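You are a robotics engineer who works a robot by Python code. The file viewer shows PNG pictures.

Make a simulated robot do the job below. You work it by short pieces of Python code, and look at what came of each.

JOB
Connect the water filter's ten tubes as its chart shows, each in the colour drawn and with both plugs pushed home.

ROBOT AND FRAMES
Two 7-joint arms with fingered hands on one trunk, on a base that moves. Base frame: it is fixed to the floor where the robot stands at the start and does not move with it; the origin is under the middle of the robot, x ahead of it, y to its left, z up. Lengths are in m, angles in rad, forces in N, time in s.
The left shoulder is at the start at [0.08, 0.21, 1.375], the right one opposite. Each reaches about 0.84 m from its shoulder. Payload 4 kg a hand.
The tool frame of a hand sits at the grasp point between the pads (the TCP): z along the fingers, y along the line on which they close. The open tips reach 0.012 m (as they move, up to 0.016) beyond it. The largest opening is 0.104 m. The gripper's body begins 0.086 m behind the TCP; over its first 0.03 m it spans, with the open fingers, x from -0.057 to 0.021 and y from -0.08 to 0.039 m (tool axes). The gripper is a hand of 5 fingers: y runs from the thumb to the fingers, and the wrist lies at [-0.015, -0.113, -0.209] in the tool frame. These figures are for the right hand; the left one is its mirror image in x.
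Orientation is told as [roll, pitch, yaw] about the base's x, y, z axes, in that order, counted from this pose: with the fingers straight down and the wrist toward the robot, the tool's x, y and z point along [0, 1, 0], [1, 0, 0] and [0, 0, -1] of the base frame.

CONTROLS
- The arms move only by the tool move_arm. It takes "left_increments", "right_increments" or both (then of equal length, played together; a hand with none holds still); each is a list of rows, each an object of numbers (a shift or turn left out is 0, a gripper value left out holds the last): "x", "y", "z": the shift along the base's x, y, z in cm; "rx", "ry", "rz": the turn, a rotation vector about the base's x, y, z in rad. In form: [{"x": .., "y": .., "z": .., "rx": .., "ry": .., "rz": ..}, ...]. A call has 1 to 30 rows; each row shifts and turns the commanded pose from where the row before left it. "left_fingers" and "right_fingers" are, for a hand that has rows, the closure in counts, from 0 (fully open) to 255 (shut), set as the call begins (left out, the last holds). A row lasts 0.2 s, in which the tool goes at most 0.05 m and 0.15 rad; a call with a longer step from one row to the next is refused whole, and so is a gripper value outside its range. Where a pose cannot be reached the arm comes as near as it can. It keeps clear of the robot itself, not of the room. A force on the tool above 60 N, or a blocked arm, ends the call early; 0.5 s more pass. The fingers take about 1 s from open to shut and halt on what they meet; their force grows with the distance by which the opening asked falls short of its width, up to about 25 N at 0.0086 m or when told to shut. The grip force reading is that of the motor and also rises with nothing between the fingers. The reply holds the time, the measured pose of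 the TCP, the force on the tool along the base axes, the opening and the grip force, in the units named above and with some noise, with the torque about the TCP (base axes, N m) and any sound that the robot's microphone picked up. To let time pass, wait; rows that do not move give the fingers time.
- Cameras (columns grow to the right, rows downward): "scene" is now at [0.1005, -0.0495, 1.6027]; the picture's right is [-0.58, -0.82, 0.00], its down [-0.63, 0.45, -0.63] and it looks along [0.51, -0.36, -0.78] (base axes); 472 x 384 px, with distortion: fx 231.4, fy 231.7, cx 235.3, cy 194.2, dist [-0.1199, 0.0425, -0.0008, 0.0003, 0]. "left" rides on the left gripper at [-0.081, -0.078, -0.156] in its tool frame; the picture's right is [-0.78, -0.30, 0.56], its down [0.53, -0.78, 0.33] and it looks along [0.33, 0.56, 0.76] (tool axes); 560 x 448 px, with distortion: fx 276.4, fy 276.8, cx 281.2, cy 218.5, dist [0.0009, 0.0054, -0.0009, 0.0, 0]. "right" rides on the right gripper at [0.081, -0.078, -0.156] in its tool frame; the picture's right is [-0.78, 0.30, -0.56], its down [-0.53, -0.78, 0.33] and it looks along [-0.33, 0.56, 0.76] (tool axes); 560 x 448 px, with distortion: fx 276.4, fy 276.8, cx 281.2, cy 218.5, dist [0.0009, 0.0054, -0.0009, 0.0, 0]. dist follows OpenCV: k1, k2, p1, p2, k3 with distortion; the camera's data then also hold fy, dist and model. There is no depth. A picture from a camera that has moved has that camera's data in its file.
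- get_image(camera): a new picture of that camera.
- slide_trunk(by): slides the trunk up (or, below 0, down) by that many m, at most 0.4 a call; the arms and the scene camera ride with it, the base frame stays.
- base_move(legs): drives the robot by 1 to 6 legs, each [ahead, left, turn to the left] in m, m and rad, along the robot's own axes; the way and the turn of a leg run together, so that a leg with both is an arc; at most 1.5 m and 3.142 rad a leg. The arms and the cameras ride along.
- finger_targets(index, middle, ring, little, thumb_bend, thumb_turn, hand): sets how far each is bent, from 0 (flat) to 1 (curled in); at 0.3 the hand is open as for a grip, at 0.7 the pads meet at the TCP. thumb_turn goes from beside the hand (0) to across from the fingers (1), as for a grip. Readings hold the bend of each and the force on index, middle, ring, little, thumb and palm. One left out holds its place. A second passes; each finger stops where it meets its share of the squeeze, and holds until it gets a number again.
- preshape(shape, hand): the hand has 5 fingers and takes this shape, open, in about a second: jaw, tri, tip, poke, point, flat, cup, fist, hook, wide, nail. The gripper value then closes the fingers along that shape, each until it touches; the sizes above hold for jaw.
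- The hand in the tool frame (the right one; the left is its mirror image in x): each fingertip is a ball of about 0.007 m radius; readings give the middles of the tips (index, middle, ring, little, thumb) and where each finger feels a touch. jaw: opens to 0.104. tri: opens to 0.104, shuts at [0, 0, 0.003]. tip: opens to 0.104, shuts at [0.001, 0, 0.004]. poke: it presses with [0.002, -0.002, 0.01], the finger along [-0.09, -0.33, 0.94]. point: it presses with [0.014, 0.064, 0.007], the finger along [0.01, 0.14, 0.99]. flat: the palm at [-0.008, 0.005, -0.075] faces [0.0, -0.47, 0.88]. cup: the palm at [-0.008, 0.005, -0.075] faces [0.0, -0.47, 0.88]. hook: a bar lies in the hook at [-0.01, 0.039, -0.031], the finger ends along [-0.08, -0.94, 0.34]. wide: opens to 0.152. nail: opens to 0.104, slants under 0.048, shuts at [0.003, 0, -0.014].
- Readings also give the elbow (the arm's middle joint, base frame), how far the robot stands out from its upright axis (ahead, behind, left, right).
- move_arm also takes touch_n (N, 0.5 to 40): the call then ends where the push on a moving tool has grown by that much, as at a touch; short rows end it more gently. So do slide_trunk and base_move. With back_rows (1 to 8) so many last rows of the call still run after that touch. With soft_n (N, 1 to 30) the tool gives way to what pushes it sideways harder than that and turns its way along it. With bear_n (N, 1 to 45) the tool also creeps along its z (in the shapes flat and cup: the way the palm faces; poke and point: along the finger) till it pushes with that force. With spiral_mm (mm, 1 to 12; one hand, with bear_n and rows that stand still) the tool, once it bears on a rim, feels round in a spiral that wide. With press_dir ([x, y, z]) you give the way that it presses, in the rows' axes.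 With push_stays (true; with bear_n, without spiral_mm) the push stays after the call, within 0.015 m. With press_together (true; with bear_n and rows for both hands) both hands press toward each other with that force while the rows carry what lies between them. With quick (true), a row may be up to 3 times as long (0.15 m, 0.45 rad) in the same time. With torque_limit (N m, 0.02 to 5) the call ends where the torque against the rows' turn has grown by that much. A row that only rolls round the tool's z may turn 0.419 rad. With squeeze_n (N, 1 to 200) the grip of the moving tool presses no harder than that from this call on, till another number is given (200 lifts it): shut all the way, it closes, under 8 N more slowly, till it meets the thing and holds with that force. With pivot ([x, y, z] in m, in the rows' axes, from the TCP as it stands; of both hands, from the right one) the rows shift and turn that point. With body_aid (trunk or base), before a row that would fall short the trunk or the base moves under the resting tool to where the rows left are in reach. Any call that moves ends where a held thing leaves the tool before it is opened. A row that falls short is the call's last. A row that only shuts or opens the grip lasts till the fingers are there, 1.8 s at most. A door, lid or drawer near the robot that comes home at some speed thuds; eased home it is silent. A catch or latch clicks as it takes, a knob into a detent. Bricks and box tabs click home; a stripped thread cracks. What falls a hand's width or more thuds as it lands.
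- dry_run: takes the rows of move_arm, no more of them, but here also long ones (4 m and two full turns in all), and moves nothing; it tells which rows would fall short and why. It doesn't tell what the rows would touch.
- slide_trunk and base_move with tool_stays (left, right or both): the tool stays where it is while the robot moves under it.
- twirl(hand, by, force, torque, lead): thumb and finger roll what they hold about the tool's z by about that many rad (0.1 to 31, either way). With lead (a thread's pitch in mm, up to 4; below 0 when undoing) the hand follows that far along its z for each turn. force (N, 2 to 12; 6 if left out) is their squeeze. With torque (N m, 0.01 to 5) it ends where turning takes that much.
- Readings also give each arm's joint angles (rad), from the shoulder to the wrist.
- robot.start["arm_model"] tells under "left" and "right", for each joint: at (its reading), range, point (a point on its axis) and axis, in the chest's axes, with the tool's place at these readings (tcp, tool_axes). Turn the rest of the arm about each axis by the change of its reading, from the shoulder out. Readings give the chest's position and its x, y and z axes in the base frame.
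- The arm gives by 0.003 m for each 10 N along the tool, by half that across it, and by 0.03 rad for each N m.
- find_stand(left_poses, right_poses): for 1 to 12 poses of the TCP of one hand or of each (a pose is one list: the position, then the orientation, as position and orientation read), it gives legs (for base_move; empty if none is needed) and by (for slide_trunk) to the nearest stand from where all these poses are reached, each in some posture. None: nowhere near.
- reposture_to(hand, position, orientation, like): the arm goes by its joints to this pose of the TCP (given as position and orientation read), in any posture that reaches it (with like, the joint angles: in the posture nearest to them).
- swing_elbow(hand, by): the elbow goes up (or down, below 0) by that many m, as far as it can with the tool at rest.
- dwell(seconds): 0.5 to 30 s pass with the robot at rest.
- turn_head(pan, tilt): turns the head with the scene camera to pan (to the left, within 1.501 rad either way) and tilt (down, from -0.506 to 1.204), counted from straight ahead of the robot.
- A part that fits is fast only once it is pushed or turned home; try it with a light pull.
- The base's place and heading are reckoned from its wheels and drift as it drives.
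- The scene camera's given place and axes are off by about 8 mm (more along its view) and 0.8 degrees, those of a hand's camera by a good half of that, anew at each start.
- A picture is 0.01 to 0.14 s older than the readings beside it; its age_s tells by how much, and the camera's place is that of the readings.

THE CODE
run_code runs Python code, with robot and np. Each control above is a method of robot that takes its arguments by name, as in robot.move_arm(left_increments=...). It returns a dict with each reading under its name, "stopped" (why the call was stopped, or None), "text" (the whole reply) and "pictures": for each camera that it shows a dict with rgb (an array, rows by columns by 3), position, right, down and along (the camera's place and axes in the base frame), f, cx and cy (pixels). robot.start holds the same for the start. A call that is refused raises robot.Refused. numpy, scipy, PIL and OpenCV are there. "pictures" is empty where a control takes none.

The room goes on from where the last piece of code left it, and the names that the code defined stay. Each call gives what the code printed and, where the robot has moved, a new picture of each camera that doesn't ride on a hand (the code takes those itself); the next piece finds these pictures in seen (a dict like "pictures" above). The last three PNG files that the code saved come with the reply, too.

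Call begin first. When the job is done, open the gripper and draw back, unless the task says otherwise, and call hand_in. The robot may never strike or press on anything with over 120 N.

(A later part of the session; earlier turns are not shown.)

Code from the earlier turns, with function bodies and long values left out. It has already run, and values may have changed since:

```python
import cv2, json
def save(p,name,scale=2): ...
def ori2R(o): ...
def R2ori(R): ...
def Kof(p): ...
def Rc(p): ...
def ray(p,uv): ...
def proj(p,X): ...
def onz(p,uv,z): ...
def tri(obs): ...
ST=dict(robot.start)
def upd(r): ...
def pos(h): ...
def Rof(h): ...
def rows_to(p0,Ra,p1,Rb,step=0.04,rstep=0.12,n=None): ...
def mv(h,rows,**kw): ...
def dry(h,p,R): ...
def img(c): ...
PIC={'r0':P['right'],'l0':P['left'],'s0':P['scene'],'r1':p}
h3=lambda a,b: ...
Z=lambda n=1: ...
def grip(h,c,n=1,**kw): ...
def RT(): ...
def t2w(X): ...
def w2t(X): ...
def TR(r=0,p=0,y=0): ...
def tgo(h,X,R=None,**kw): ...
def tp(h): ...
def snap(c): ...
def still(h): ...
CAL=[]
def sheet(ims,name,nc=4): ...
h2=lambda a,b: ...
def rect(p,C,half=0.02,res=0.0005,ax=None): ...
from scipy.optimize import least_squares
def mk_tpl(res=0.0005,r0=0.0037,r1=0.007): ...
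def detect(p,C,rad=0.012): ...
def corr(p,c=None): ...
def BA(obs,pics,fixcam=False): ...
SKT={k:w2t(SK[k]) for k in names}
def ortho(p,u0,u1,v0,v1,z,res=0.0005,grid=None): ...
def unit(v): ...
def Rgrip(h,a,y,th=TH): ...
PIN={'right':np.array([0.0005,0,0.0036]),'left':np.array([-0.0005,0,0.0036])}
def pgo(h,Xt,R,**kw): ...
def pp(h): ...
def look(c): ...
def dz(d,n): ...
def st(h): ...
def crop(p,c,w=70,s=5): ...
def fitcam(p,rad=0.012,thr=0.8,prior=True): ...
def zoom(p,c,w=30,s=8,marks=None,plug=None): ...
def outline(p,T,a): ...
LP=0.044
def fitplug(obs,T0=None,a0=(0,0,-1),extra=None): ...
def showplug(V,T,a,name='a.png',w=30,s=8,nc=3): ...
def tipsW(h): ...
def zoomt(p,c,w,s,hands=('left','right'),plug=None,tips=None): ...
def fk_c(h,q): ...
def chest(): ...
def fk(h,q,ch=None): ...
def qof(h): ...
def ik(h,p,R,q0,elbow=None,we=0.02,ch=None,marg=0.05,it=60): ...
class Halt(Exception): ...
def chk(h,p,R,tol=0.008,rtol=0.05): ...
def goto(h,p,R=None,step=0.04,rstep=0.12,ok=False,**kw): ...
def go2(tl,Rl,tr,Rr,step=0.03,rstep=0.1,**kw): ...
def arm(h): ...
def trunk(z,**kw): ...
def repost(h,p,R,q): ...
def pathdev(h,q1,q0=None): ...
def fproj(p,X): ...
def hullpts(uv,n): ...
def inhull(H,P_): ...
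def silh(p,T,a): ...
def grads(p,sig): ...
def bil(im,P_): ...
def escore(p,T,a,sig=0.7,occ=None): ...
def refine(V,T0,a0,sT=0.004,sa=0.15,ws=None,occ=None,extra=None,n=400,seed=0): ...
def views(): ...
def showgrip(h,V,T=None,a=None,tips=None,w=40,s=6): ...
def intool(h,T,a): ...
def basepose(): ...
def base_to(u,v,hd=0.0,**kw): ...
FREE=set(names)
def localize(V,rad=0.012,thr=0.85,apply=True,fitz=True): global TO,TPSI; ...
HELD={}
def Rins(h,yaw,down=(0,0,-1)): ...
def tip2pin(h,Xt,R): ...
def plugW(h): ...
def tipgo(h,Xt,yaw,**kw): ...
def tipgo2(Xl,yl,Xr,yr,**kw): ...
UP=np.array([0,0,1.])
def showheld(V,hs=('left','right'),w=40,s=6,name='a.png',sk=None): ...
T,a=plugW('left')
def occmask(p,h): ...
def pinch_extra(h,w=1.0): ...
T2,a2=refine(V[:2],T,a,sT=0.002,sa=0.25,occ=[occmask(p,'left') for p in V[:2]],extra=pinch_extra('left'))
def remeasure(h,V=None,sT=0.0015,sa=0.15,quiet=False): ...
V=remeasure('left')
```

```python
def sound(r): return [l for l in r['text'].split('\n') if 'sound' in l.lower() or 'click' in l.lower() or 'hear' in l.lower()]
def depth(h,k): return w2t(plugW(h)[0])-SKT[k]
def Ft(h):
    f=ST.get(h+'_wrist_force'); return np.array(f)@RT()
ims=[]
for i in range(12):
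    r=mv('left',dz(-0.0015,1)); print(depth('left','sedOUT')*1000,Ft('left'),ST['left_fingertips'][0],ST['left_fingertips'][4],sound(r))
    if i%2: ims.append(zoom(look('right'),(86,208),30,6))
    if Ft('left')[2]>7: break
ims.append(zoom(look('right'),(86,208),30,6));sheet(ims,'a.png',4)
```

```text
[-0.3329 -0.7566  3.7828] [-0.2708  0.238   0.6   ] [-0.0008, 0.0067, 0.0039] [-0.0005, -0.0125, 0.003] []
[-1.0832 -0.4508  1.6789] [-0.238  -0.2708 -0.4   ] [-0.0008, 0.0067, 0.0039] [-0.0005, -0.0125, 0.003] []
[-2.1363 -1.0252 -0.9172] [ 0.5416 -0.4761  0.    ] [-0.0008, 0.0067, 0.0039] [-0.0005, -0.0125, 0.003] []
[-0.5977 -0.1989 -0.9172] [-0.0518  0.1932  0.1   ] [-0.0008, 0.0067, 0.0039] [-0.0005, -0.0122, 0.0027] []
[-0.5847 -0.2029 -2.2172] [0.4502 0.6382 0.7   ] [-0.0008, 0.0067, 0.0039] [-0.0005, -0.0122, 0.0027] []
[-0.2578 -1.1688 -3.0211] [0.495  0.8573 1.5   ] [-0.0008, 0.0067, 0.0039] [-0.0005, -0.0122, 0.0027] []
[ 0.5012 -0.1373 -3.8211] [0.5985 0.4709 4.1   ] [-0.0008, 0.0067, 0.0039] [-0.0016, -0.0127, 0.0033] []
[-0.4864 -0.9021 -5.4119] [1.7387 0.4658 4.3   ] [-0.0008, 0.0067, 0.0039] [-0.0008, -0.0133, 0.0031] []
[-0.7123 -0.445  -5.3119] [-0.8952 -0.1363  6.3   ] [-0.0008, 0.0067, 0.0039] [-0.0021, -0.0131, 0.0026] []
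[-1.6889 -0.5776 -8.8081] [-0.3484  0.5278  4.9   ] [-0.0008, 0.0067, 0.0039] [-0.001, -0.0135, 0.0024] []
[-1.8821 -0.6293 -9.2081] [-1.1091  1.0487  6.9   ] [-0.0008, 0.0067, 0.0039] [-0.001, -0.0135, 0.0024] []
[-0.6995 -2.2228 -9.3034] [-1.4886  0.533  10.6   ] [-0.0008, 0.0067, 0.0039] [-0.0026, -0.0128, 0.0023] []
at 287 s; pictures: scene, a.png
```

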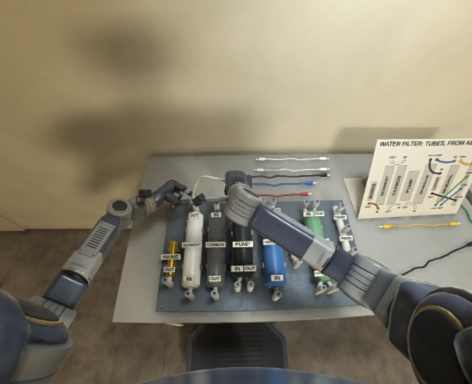

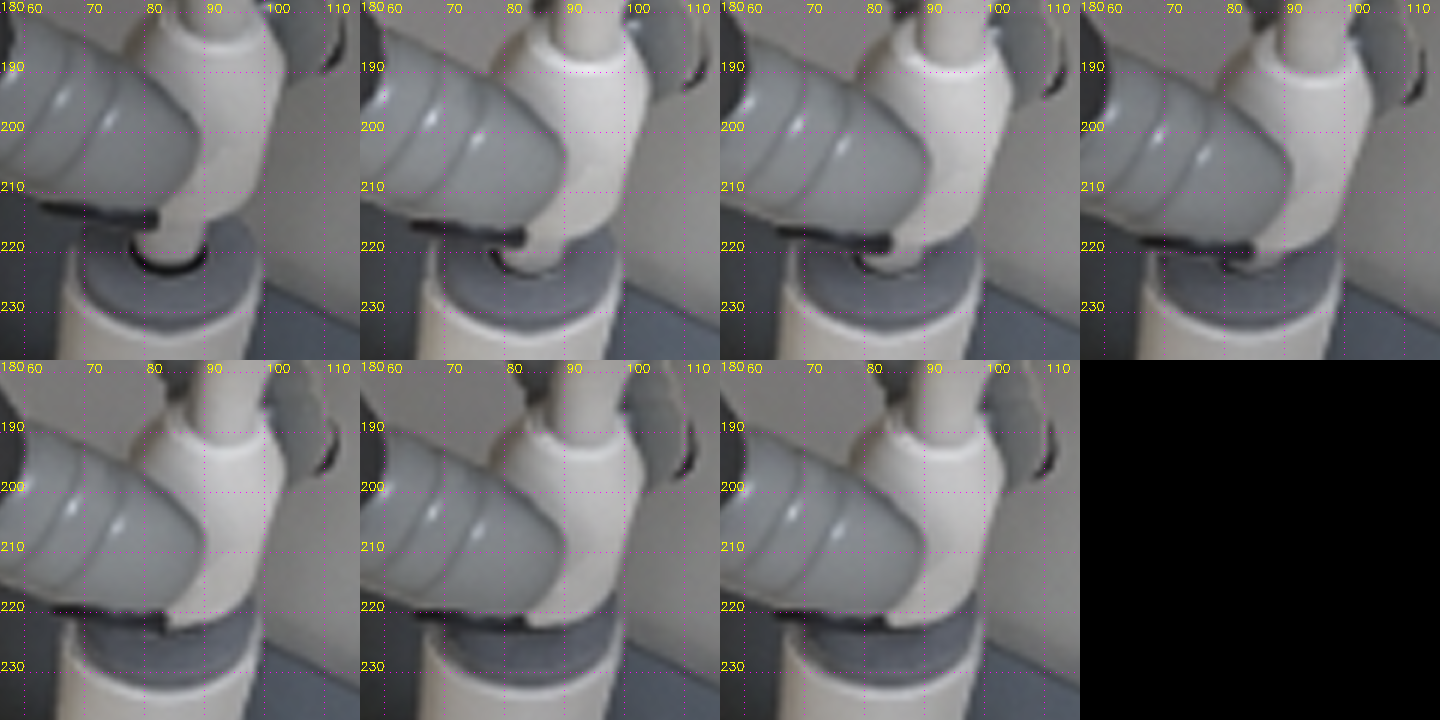

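```python
ims=[]
for i in range(12):
    r=mv('left',dz(-0.0012,1)); print(depth('left','sedOUT')*1000,Ft('left'),ST['left_fingertips'][0],ST['left_fingertips'][4],ST['left_grip_force'],sound(r))
    ims.append(zoom(look('right'),(86,208),30,6))
    if Ft('left')[2]>21: break
sheet(ims,'a.png',4);print(r['text'])
```

```text
[-0.421  -0.303  -9.9071] [-1.154   0.8297  9.6   ] [-0.0008, 0.0067, 0.0039] [-0.0006, -0.0129, 0.0031] 22.0 []
[  0.175   -0.8498 -11.2034] [-1.38    1.2868 10.1   ] [-0.0023, 0.0071, 0.0043] [-0.0006, -0.0129, 0.0031] 22.5 []
[  0.2197  -0.6988 -11.6901] [-1.342   1.9181 11.8   ] [-0.0023, 0.0071, 0.0043] [-0.0006, -0.0129, 0.0031] 22.2 []
[  0.9804  -1.2197 -11.2901] [-2.4097  0.4933 12.6   ] [-0.0023, 0.0071, 0.0043] [-0.0006, -0.0129, 0.0031] 22.0 []
[ -0.6814  -0.016  -14.0718] [-2.3907  0.8089 15.3   ] [-0.0023, 0.0071, 0.0043] [-0.002, -0.0131, 0.0039] 22.4 []
[  0.4432  -0.8989 -15.9948] [-1.9595  1.1315 10.2   ] [-0.0023, 0.0071, 0.0043] [-0.0011, -0.0129, 0.0029] 21.4 ['heard: snap']
[  0.5695  -1.1622 -16.4853] [-2.0182  1.7369 11.7   ] [-0.0023, 0.0071, 0.0043] [-0.0011, -0.0129, 0.0029] 22.2 []
[ -0.474   -1.1311 -15.6853] [-3.0928  0.7244 14.2   ] [-0.0023, 0.0071, 0.0043] [-0.0022, -0.0138, 0.0026] 22.6 []
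[ -0.4049  -1.1348 -15.9705] [-2.6874  1.1436 16.7   ] [-0.0023, 0.0071, 0.0043] [-0.0022, -0.0138, 0.0026] 21.8 []
[  0.1757  -0.6131 -16.8513] [-3.0876  1.8646 18.2   ] [-0.0023, 0.0071, 0.0043] [-0.0018, -0.0133, 0.0022] 22.3 []
[  0.3704  -0.3949 -17.3669] [-2.8824  2.6442 18.1   ] [-0.0023, 0.0071, 0.0043] [-0.0031, -0.0136, 0.0035] 22.6 []
[ -0.3296   0.8128 -19.5429] [-1.2644  1.6283 19.7   ] [-0.0023, 0.0071, 0.0043] [-0.004, -0.0141, 0.0024] 21.9 []
time_s: 292.4
left_position: [0.9064, 0.1063, 0.8961]
left_orientation: [-0.955, -0.017, -0.261]
left_wrist_force: [-0.8, 1.9, 19.7]
left_torque: [-0.09, 0.01, -0.08]
left_finger_gap: 0.0042
left_grip_force: 21.9
left_shape: tip
left_bend: [0.69, 1.0, 1.0, 1.0, 0.65, 1.0]
left_finger forces: [23.3, 0.1, 0.1, 0.0, 25.3, 0.0]
left_fingertips: [[-0.0023, 0.0071, 0.0043], [0.0075, -0.003, -0.0587], [0.0248, -0.0038, -0.066], [0.0373, -0.005, -0.0714], [-0.004, -0.0141, 0.0024]]
left_touch: [[-0.0024, 0.0035, 0.0039], -, -, -, [-0.0025, -0.0093, 0.003]]
left_joint angles: [1.182, 0.552, -1.518, 1.115, 1.852, -0.658, -0.405]
left_elbow: [0.579, 0.422, 1.0932]
right_position: [0.8644, -0.02, 0.9445]
right_orientation: [0.071, -0.198, -0.264]
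right_wrist_force: [0.0, -0.6, -0.5]
right_torque: [-0.04, 0.0, -0.01]
right_finger_gap: 0.004
right_grip_force: 12.7
right_shape: tri
right_bend: [0.71, 0.66, 1.0, 1.0, 0.69, 1.0]
right_finger forces: [7.4, 11.5, 0.1, 0.0, 10.3, 0.1]
right_fingertips: [[0.0092, 0.005, 0.0031], [-0.0107, 0.0114, 0.0047], [-0.0255, -0.0044, -0.0652], [-0.037, -0.0052, -0.0694], [0.0021, -0.0052, 0.0022]]
right_touch: [[0.0057, 0.0058, 0.002], [-0.0063, 0.0092, 0.005], -, -, [0.0013, -0.0002, 0.0032]]
right_joint angles: [0.302, 0.482, -1.265, 1.515, -0.23, -1.147, 1.105]
right_elbow: [0.4883, -0.2089, 1.0805]
left joints allow a turn about the tool's z of: [0.873, -0.175]
trunk travel left (down, up): [-0.725, 0.115]
robot x, y, heading: [0.3646, 0.1062, -0.27]
stands out: [0.564, 0.27, 0.432, 0.336]
chest position: [0.3652, 0.1048, 1.3498]
chest axes: [[0.9636, -0.2673, 0.0002], [0.2673, 0.9636, -0.0005], [0.0, 0.0006, 1.0]]
head pan, tilt: [0.0, 1.0]
at 292 s; pictures: scene, a.png
```

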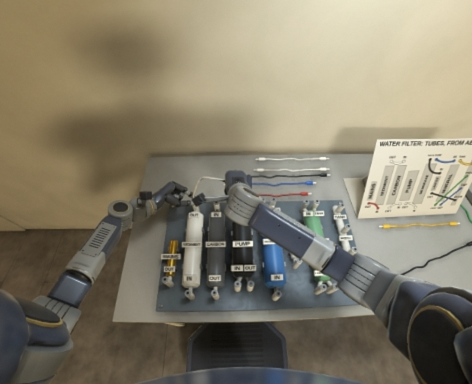

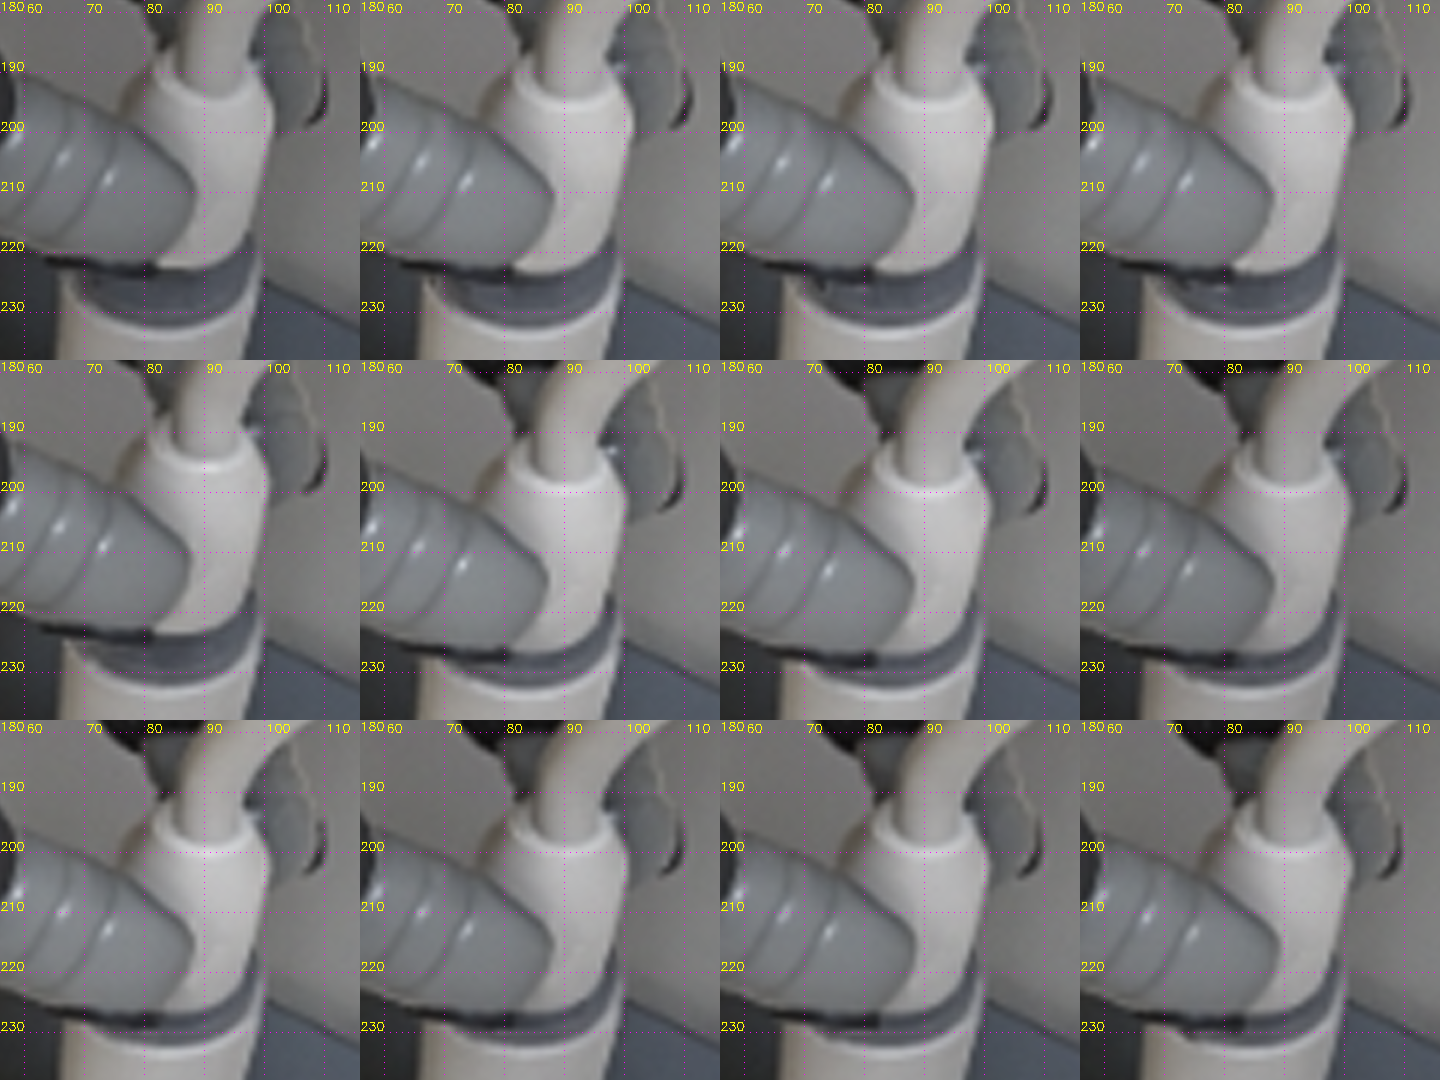

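```python
def unload_pull(h,k,pull=3.5):
    F=Ft(h)[2]
    r=mv(h,dz(min(0.006,max(0.0005,F*0.00028)),1))
    for i in range(10):
        print('  pull',depth(h,k)*1000,Ft(h),sound(r))
        if Ft(h)[2]<-pull: break
        r=mv(h,dz(0.001,1))
    r=mv(h,dz(-0.001,1))
unload_pull('left','sedOUT')
A=look('right')
r=grip('left',170,1)
R=Rof('left')
r=pgo('left',pp('left')+[0,0.035,0.015],R,step=0.015)
FREE.discard('sedOUT')
B=look('right')
sheet([zoom(A,(86,208),30,8),zoom(B,(86,208),30,8)],'b.png',2)
r=tipgo('right',SKT['carbIN']+0.012*UP,0,step=0.015)
V=remeasure('right',sT=0.002,sa=0.25);st('right')
showheld(V[:2],['right'],30,10,sk=['carbIN']);save(V[0],'left.png',2)
```

```text
pull [  1.1028  -0.0499 -17.292 ] [-2.7133  1.2402 10.1   ] []
  pull [  0.9761  -0.2342 -17.0872] [-2.734   2.4769  9.1   ] []
  pull [  0.8795  -0.26   -16.8872] [-1.135   1.1453  6.8   ] []
  pull [  0.1933  -1.3171 -16.8276] [-1.6697  1.2091  6.1   ] []
  pull [  0.1226  -1.4396 -16.5276] [-1.1678  1.6542  2.9   ] []
  pull [  0.0001  -1.3689 -16.4276] [-0.7038  1.4679  2.3   ] []
  pull [ -0.2758  -0.586  -16.036 ] [-1.3403  0.3657  0.4   ] []
  pull [ -0.2758  -0.586  -16.036 ] [-0.5606  0.1604 -0.7   ] []
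  pull [ -0.3806  -0.7084 -15.5341] [-0.4571 -0.226  -3.    ] []
  pull [ -0.0932   0.0366 -15.5386] [-1.1868  1.3385 -5.5   ] []
refine [0.3384 0.4795 0.8955] [-0.0065 -0.0122 -0.9999] [np.float64(0.27), np.float64(0.37)]
right tip [-0.0023  0.0023  0.0334] axis [-0.069  -0.2001  0.9773] theta 4.0 s_grip 0.0301 off [ 0.0059 -0.0084 -0.0013]
right pp [0.3303 0.4806 0.9244] F [-0.3, -0.9, 0.1] gap 0.004 gf 13.7 ff [7.4, 11.4, 0.1, 0.0, 10.3, 0.0] tips [0.0092, 0.005, 0.0031] [0.0021, -0.0052, 0.0022] [('right_touch', [[0.006, 0.0048, 0.003], [-0.0063, 0.0091, 0.0046], None, None, [0.0013, -0.0001, 0.0024]])]
at 301 s; pictures: scene, b.png, a.png, left.png
```

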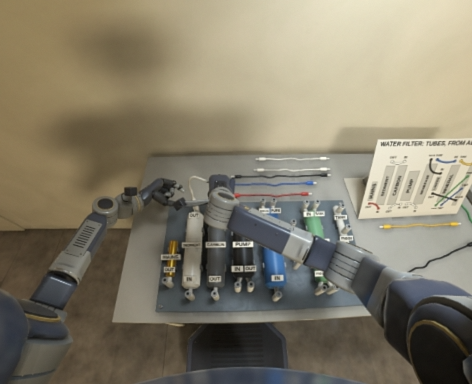

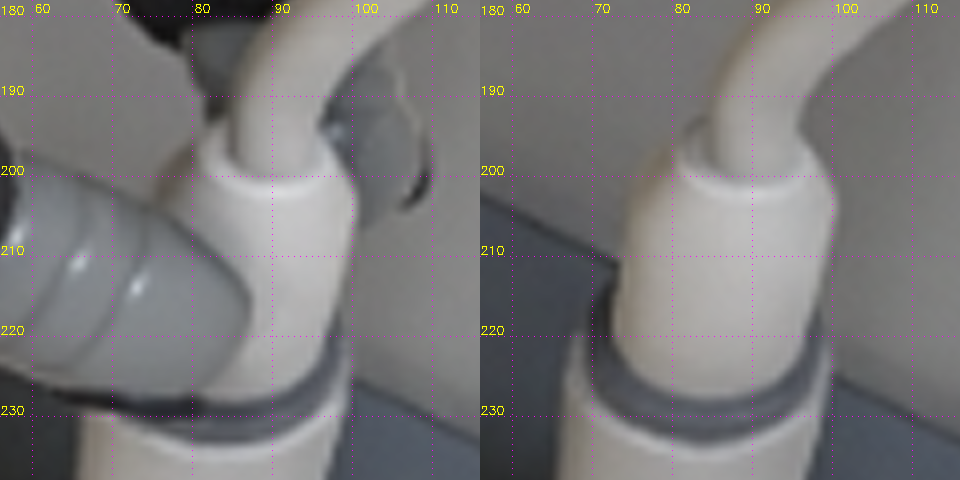

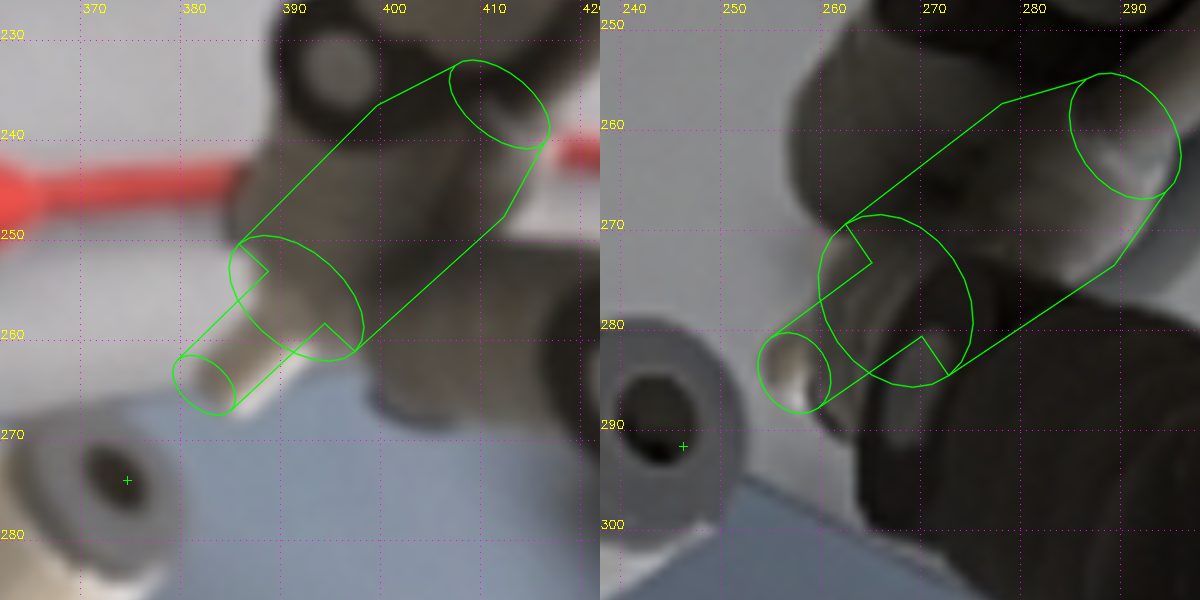

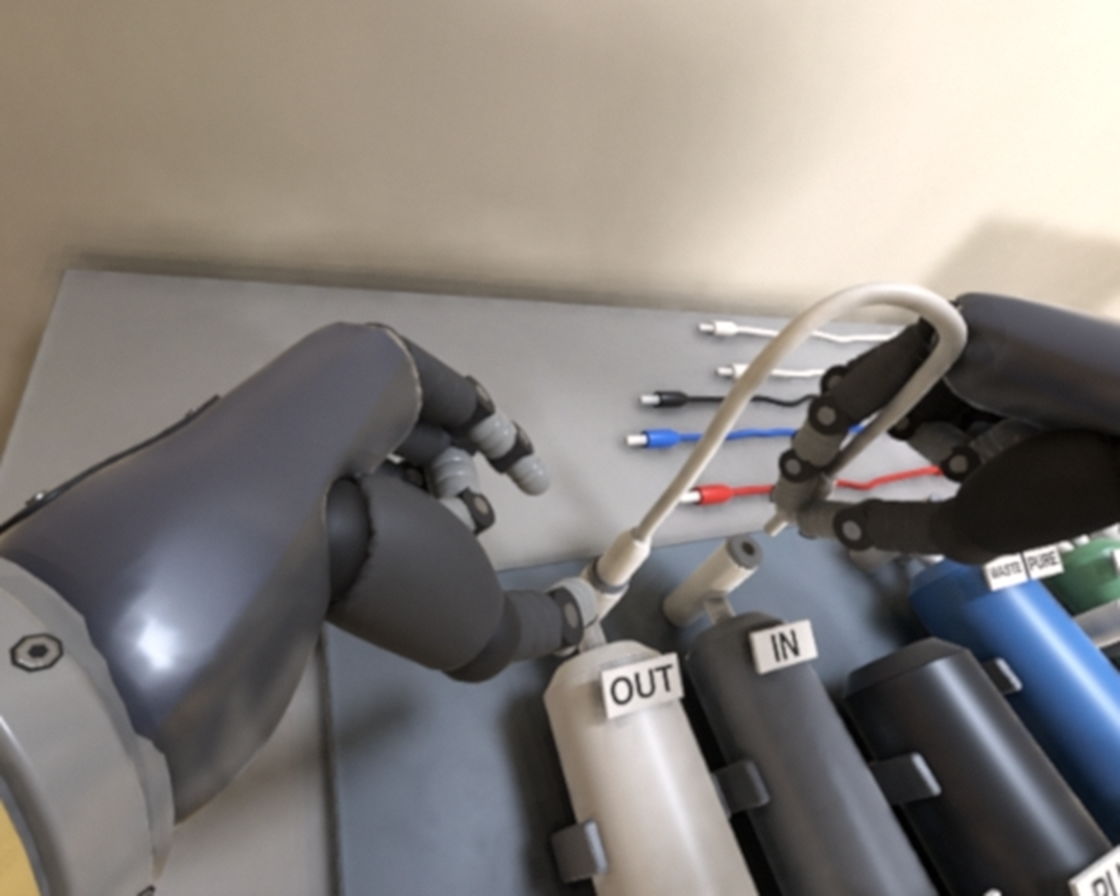

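```python
def align(p,k,rad=0.005,thr=0.8):
    "shift the camera so that the free sockets near k fit"
    ob=[]
    for kk in FREE:
        dist=np.linalg.norm(SKT[kk]-SKT[k])
        if dist>0.2: continue
        d=detect(p,t2w(SKT[kk]),rad)
        if d and d[1]>(thr if kk==k else 0.87): ob.append((kk,d[0],1/(1+(dist/0.04))))
    if not ob: print(' align',p['cam'],'none'); return p
    X=np.array([t2w(SKT[o[0]]) for o in ob]);U=np.array([o[1] for o in ob]);W=np.array([o[2] for o in ob])
    s=least_squares(lambda x:np.r_[((fproj(p,X-x)-U)*W[:,None]).ravel(),x/0.002*0.2],np.zeros(3),x_scale=0.002,loss='soft_l1',f_scale=0.5)
    q=dict(p);q['position']=p['position']+s.x; print(' align',p['cam'],[o[0] for o in ob],np.round(s.x@RT()*1000,1)); return q
still('right')
V=views();VA=[align(p,'carbIN') for p in V[:2]]
T,a=plugW('right')
sheet([zoom(p,fproj(p,(T-a*0.012)[None])[0],30,10,marks=[t2w(SKT['carbIN'])]) for p in VA],'a.png',2)
```

```text
align left ['carbIN'] [-0.6 -0.7  0.5]
 align right ['memW', 'carbIN'] [ 0.8 -2.4 -0.2]
at 301 s; pictures: scene, a.png
```

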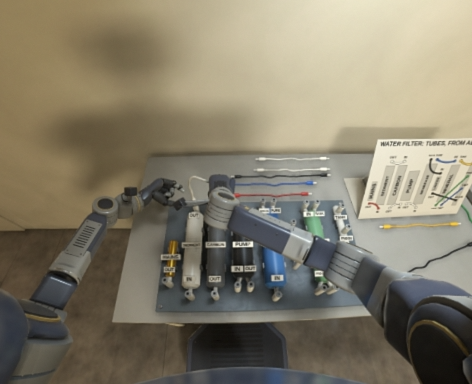

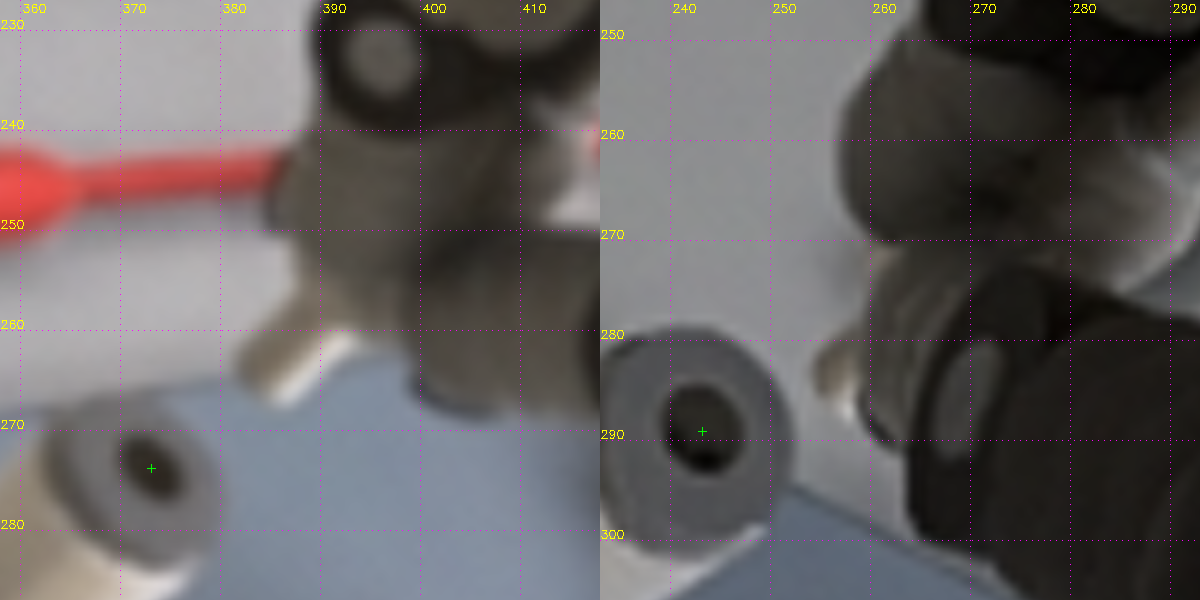

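```python
T,a=fitplug([(VA[0],0,(384.7,264.3)),(VA[1],0,(257.7,284)),(VA[1],LP,(289.5,260.5)),(VA[0],LP,(412,236))])
print(w2t(T)-SKT['carbIN'],a@RT());HELD['right']=intool('right',T,a)
r=tipgo('right',SKT['carbIN']+0.004*UP,0,step=0.005,rstep=0.05);still('right')
V=views();VA=[align(p,'carbIN') for p in V[:2]]
showheld(VA,['right'],30,10,sk=['carbIN']);print(depth('right','carbIN'))
```

```text
res [-0.74  0.02  0.32  0.44  0.11 -0.64  0.42  0.52 -0.  ]
[ 0.002  -0.0056  0.0128] [-0.0063 -0.0403 -0.9992]
right tip [-0.0057  0.0018  0.0333] axis [-0.1009 -0.1988  0.9748] theta 5.9 s_grip 0.0307 off [ 0.0082 -0.008  -0.0008]
 align left none
 align right none
[0.001  0.0003 0.0048]
at 302 s; pictures: scene, a.png
```

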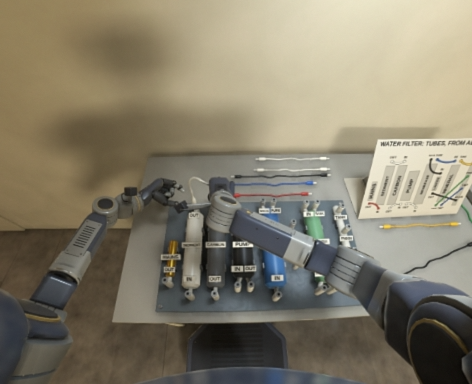

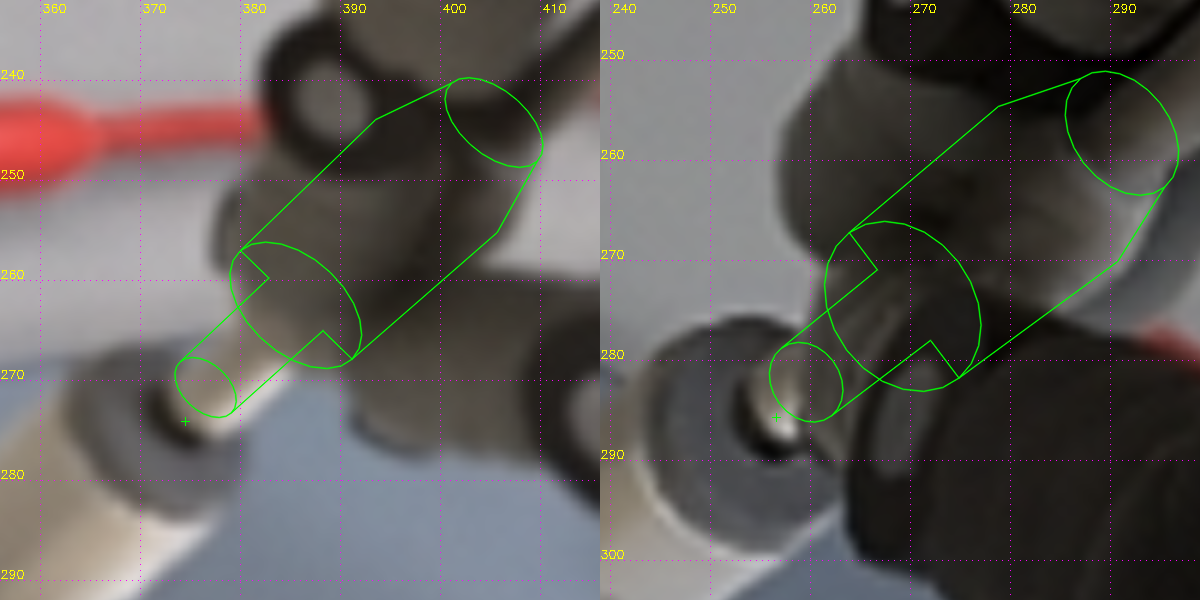

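```python
def heard(r): return ' '.join(l for l in r['text'].split('\n') if l.startswith('heard'))
def push(h,k,fmax=24,sq=None,cam=None,verbose=True):
    snapped=False; sqd=False
    for i in range(40):
        F=Ft(h); d=depth(h,k)
        lat=np.zeros(3)
        if d[2]<-0.003:
            for j in(0,1):
                if abs(F[j])>1.5: lat[j]=np.clip(F[j]*0.00015,-0.0006,0.0006)
        stepz=-0.0015 if (d[2]>-0.003 or F[2]<13) else -0.0012
        w=(RT()@(lat+[0,0,stepz]))*100
        kw={}
        if sq and not sqd and d[2]<-0.006: kw=dict(squeeze_n=sq); kw[h+'_fingers']=255; sqd=True
        r=mv(h,[dict(x=float(w[0]),y=float(w[1]),z=float(w[2]))],**kw)
        F=Ft(h); d=depth(h,k); s=heard(r)
        if verbose: print(np.round(d*1000,1),np.round(F,1),ST[h+'_grip_force'],s)
        if r['stopped']: return 'stopped'
        if 'snap' in s: snapped=True; return 'snap'
        if F[2]>3.5 and d[2]>-0.0028: return 'rim'
        if F[2]>fmax: return 'force'
        if d[2]<-0.024: return 'deep'
    return 'n'
res=push('right','carbIN',sq=20);print(res)
V=views();showheld(V[:2],['right'],30,10);st('right')
```

```text
[-0.6  0.9  3. ] [0.4 0.2 0.6] 13.2 
[ 0.3 -0.4  0.7] [ 0.5 -0.9 -0.2] 13.4 
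[ 0.7 -0.3  0.3] [ 0.1 -0.4 -0.1] 12.6 
[ 0.   0.7 -1.5] [ 1.  -0.6 -0.1] 12.7 
[ 0.1 -0.4 -4.3] [ 0.4 -0.7  0.6] 12.8 
[ 1.4  0.5 -4.6] [ 0.6 -2.   1.8] 12.9 
[ 0.3  0.3 -4.1] [ 1.4 -1.7  1.3] 12.9 
[ 1.4  0.1 -6.6] [ 0.5 -1.1  3.7] 13.1 
[ 1.3 -0.8 -9.6] [-0.5 -3.   3. ] 19.8 
[ 1.2 -1.  -9.9] [-0.4 -3.5  4.6] 20.3 
[  0.7  -1.2 -10.1] [ 0.  -2.5  4.5] 19.7 
[  0.4  -1.2 -10.6] [-1.1 -1.6  6.5] 19.7 
[ -0.3  -1.6 -12. ] [-0.7 -1.7  8.5] 19.4 
[ -0.1  -1.5 -12.2] [-2.  -2.7 11. ] 19.8 
[  0.4  -1.4 -12.6] [-2.  -0.7 12.4] 20.1 
[  0.4  -1.8 -12.1] [-2.3  0.1 13.9] 19.8 
[  0.5  -1.8 -12.6] [-3.5 -2.1 15.6] 19.9 
[ -0.6  -1.9 -12. ] [-3.  -0.8 16.2] 20.3 
[ -0.7  -2.2 -15. ] [-4.7 -1.7 17.3] 19.9 
[ -1.5  -2.5 -14.4] [-3.2 -2.9 16. ] 19.7 
[ -4.1  -1.9 -21.1] [-5.5 -1.2 12.2] 20.4 
[ -4.3  -1.9 -21.6] [-4.5 -1.1 12.8] 20.2 
[ -3.6  -1.4 -21.5] [-4.  -1.  13.9] 20.2 
[ -5.8  -1.2 -23.4] [-3.3 -0.4 12.5] 20.1 
[ -5.8  -1.2 -23.3] [-3.8 -1.1 15.6] 20.0 
[ -5.9  -1.2 -23.4] [-1.8  0.  16.2] 19.9 
[ -5.9  -1.1 -23.5] [-2.3 -0.8 17.7] 19.8 
[ -5.7  -1.1 -23.6] [-2.  -2.4 21.5] 19.8 
[ -5.5  -1.1 -23.6] [-2.9  0.  23. ] 19.9 
[ -5.6  -1.2 -23.5] [-1.6  0.3 23.4] 20.0 
[ -5.6  -1.  -23.7] [-0.8 -1.9 26.6] 19.7 
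force
right pp [0.3217 0.4832 0.8881] F [-1.3, -1.6, 26.6] gap 0.0029 gf 19.7 ff [26.6, 12.5, 0.0, 0.0, 17.7, 0.0] tips [0.0089, 0.0038, 0.0016] [0.0043, 0.0018, -0.0011] [('right_touch', [[0.0062, 0.0048, 0.008], [-0.0067, 0.0132, -0.0036], None, None, [0.0025, 0.0058, 0.0]])]
at 317 s; pictures: scene, a.png
```

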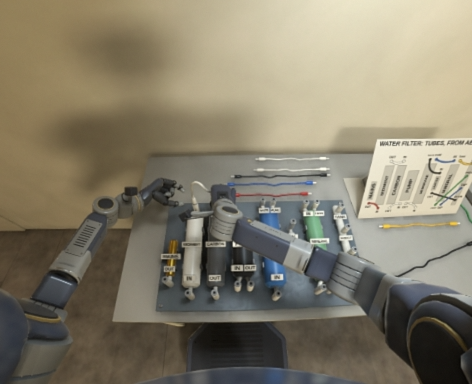

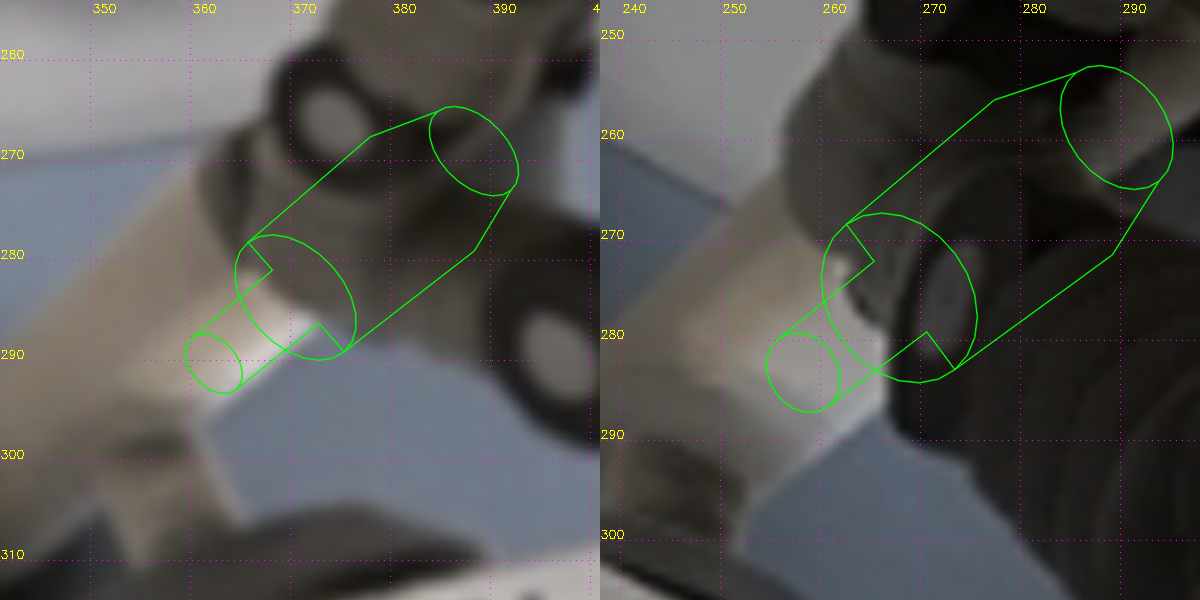

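```python
r=mv('right',dz(0.003,2));print(Ft('right'))
for i in range(5):
    if Ft('right')[2]<2.5: break
    r=mv('right',dz(0.0012,1));print(Ft('right'))
r=grip('right',175,1,squeeze_n=5);st('right')
r=pgo('right',pp('right')+[0,-0.005,0.012],Rof('right'),step=0.006)
RR=Rgrip('right',[0,0,-1],[1,0,0],np.radians(40))
r=pgo('right',SKT['carbIN']+[0,-0.05,0.035],RR,step=0.012,rstep=0.08)
r=upd(robot.preshape(shape='tip',hand='right'));grip('right',175,1)
V=views()
Tn=t2w(SKT['carbIN']+[0,0,-0.015]);an=np.array([0,0,-1.])
Tm=t2w(SKT['sedOUT']+[0,0,-0.015])
sheet([zoom(p,fproj(p,(X-an*0.025)[None])[0],30,8,plug=(X,an)) for p in V[:2] for X in(Tm,Tn)],'a.png',2);save(V[1],'right.png',2)
```

```text
[ 0.4812  1.6818 15.5   ]
[ 0.6365  1.1022 11.6   ]
[-0.2536  2.1061 11.4   ]
[ 0.288  1.63  10.   ]
[0.2949 1.2178 6.6   ]
[1.8715 2.6754 3.7   ]
right pp [0.3218 0.4827 0.8906] F [5.1, -0.8, 4.0] gap 0.0323 gf 0.1 ff [0.2, 0.0, 0.0, 0.1, 5.7, 0.1] tips [0.0077, 0.0238, 0.0038] [0.0004, -0.0228, 0.0039] [('right_touch', [None, None, None, None, [0.0041, -0.0265, 0.0114]])]
at 328 s; pictures: scene, a.png, right.png
```

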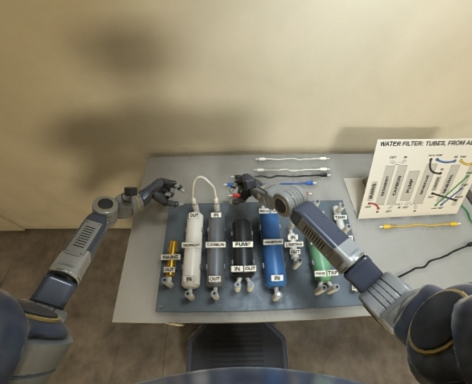

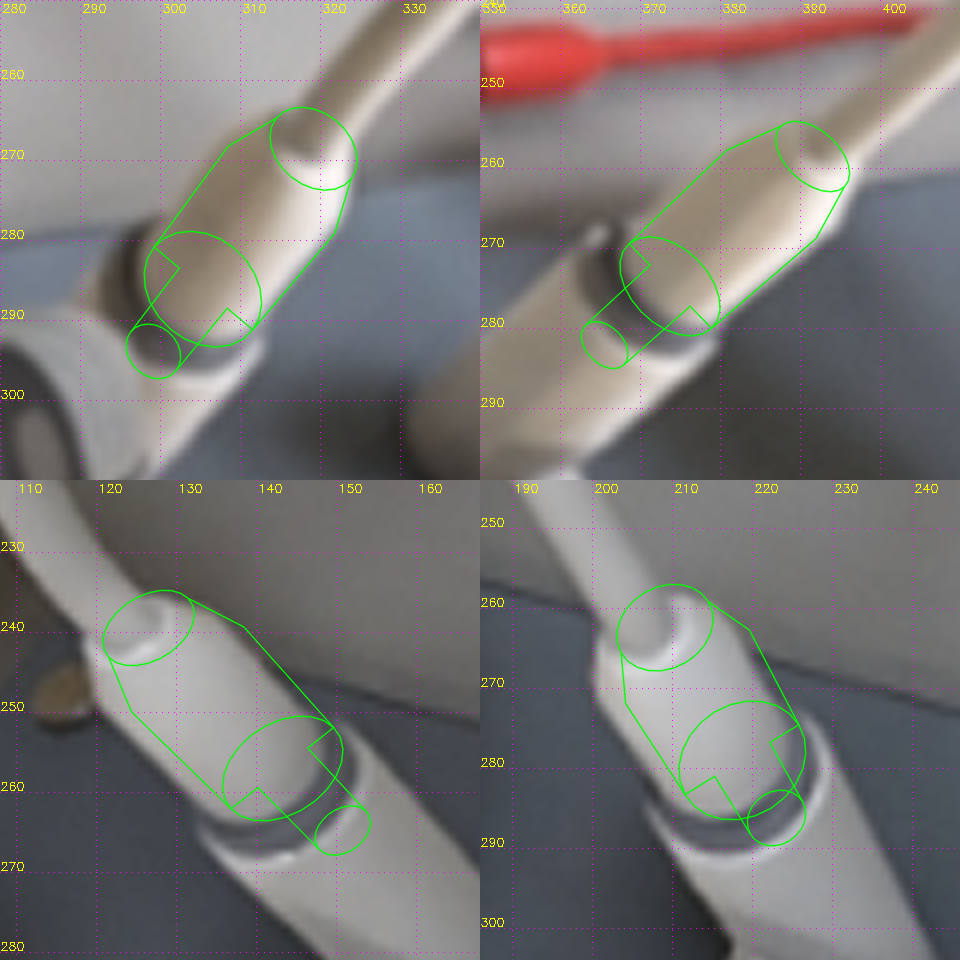

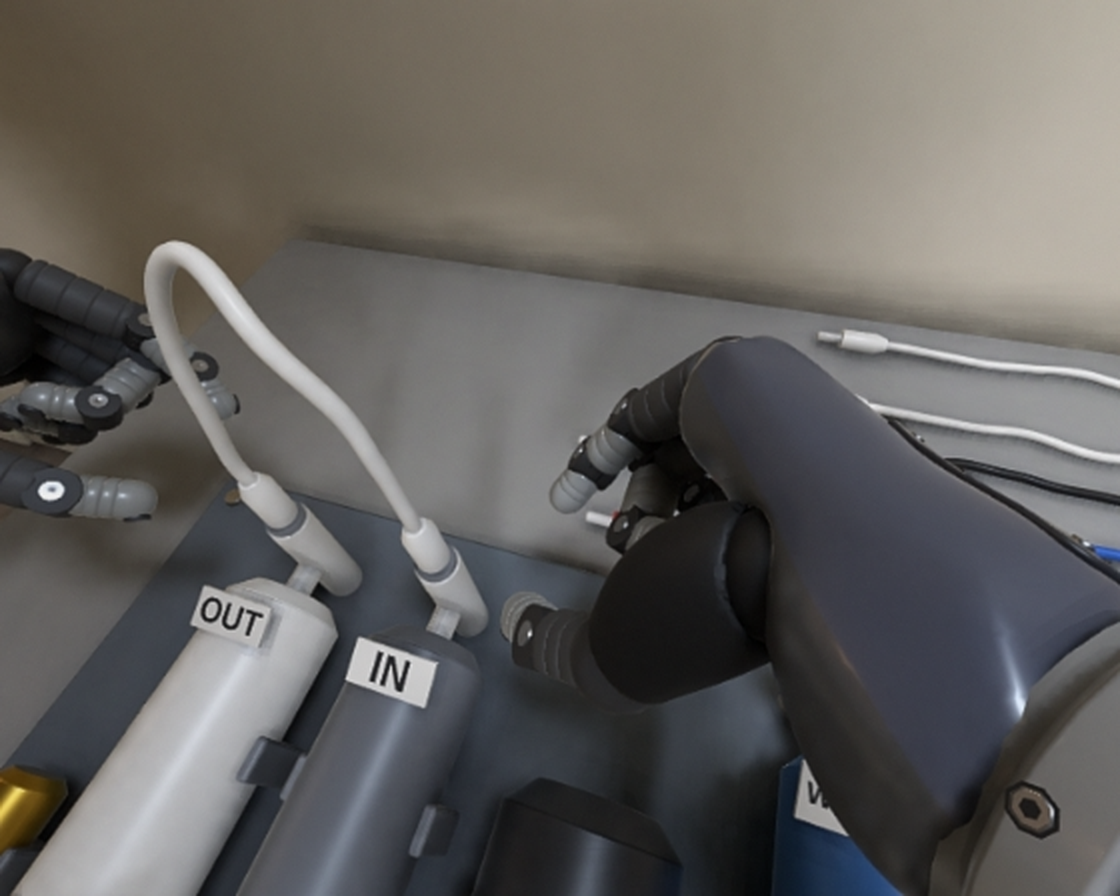

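```python
def reseat(h,k,R,off=(0,0,0)):
    G=SKT[k]+[0,0,0.014]+np.array(off)
    b=(R[:,2]@RT())*[1,1,0]; b=unit(b)
    pgo(h,G-b*0.02+[0,0,0.004],R,step=0.015); pgo(h,G,R,step=0.007)
    grip(h,255,1,squeeze_n=4);st(h); grip(h,255,1,squeeze_n=23);st(h)
    HELD[h]=((t2w(SKT[k]+[0,0,-0.015])-pos(h))@Rof(h),np.array([0,0,-1.])@Rof(h))
reseat('right','carbIN',RR,off=(-0.001,0.001,0))
A=look('left')
res=push('right','carbIN',fmax=21);print(res)
B=look('left')
unload_pull('right','carbIN')
C=look('left')
sheet([zoom(p,(380,266),25,8) for p in (A,B,C)],'a.png',3)
```

```text
right pp [0.3352 0.4828 0.8981] F [0.0, -0.8, 0.6] gap 0.0087 gf 3.4 ff [2.6, 0.1, 0.0, 0.0, 2.4, 0.0] tips [0.0016, 0.0093, 0.0041] [0.0, -0.014, 0.0034] [('right_touch', [[0.0001, 0.0052, 0.0025], None, None, None, [0.0007, -0.008, 0.0046]])]
right pp [0.3356 0.4839 0.8986] F [0.2, 0.5, 0.1] gap 0.0079 gf 15.3 ff [12.7, 0.0, 0.0, 0.0, 12.5, 0.0] tips [0.0008, 0.0087, 0.0041] [-0.0001, -0.0135, 0.0033] [('right_touch', [[-0.0005, 0.0047, 0.0025], None, None, None, [-0.0001, -0.008, 0.0029]])]
[  0.4  -0.3 -15.4] [1.  0.4 2.6] 21.5 
[  0.7  -0.4 -17. ] [-0.5  0.4  3. ] 22.8 
[  1.2  -0.6 -17.5] [0.  0.6 5.9] 23.3 
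[  1.4  -1.5 -16.9] [0.7 0.7 8.4] 23.3 heard: snap
snap
  pull [  1.5355  -1.2906 -16.6993] [-0.5727 -0.5675  3.7   ] []
  pull [  1.3941  -1.5356 -16.4993] [0.959 0.671 2.3  ] []
  pull [  0.2991  -1.3449 -16.9996] [2.5891 0.383  0.4   ] []
  pull [  0.0024  -1.0102 -16.8996] [0.6054 0.0587 0.2   ] []
  pull [ -0.0313  -1.1435 -16.7006] [ 1.4282  1.6249 -0.6   ] []
  pull [ -0.6506  -0.3777 -16.0006] [ 2.872   0.8729 -2.1   ] []
  pull [ -0.6466  -0.2552 -15.6008] [ 1.2229  0.8452 -6.    ] []
at 338 s; pictures: scene, a.png
```

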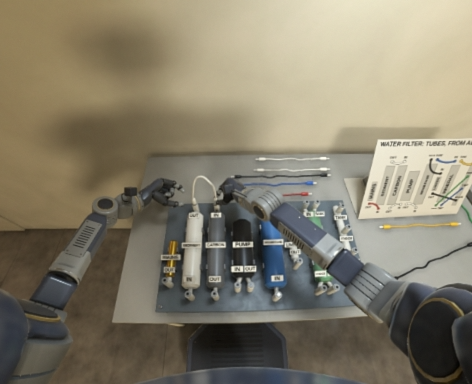

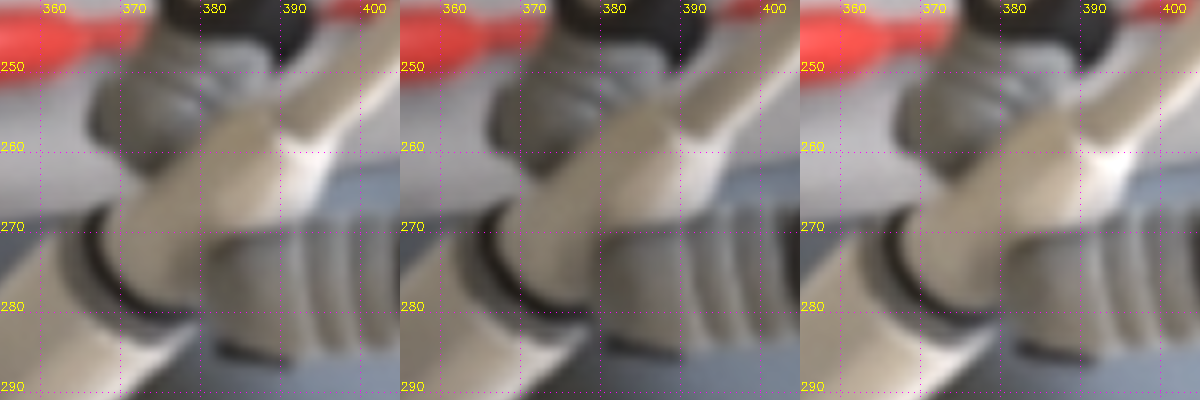

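```python
def release(h,back=0.035,up=0.015,c=180):
    grip(h,c,1,squeeze_n=5); R=Rof(h); b=unit((R[:,2]@RT())*[1,1,0])
    pgo(h,pp(h)-b*back+[0,0,up],R,step=0.012)
release('right');FREE.discard('carbIN')
DONE=[('white','sedOUT','carbIN')]
r=go2([0.25,0.66,1.10],TR(-0.6),[0.25,0.30,1.10],TR(0.6));arm('left');arm('right')
c0,c9,c6=corr(CAL[0]),corr(CAL[9]),corr(CAL[6])
for n,ob in [('TL',[(c0,(387,65)),(c9,(397,126)),(corr(dict(PIC['r0'],cam='right')),h2(791,193))]),('BL',[(c0,(257,214)),(corr(CAL[14]),(421,157)),(corr(CAL[13]),(428,123))]),('TR',[(corr(dict(PIC['r0'],cam='right')),h2(1008,484)),(corr(dict(PIC['r1'],cam='right')),h2(850,137)),(c0,(531,230))]),('baseFL',[(corr(CAL[14]),(354,130)),(corr(CAL[13]),(335,99)),(c0,(287,147))])]:
    X,e=tri(ob);print(n,w2t(X),np.round(e,4))
V=views();localize(V);save(V[2],'scene.png',2.5)
```

```text
left q [ 1.651  1.173 -1.653  1.969  1.489 -0.85   0.419] sh [-0.1029  0.6335  1.3492] el [-0.1424  0.9084  1.2341] wr [0.1343 0.795  1.2662]
right q [ 1.309  0.564 -1.379  2.115  0.846 -1.283  0.646] sh [-0.1068  0.2135  1.3497] el [-0.0864  0.0562  1.0944] wr [0.1345 0.1677 1.2652]
TL [ 0.4424 -0.0414  1.0668] [0.0012 0.0007 0.0018]
BL [ 0.2882 -0.0407  0.8111] [0.0044 0.0052 0.0086]
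TR [ 0.4268 -0.4453  1.072 ] [0.0007 0.0013 0.0019]
baseFL [ 0.4854 -0.0442  0.8041] [0.0011 0.0012 0.0008]
loc n 7 d [ 0.0007  0.002   0.0002 -0.0019] med 0.19 max 1.2 TOz -0.0009
at 344 s; pictures: scene, scene.png
```

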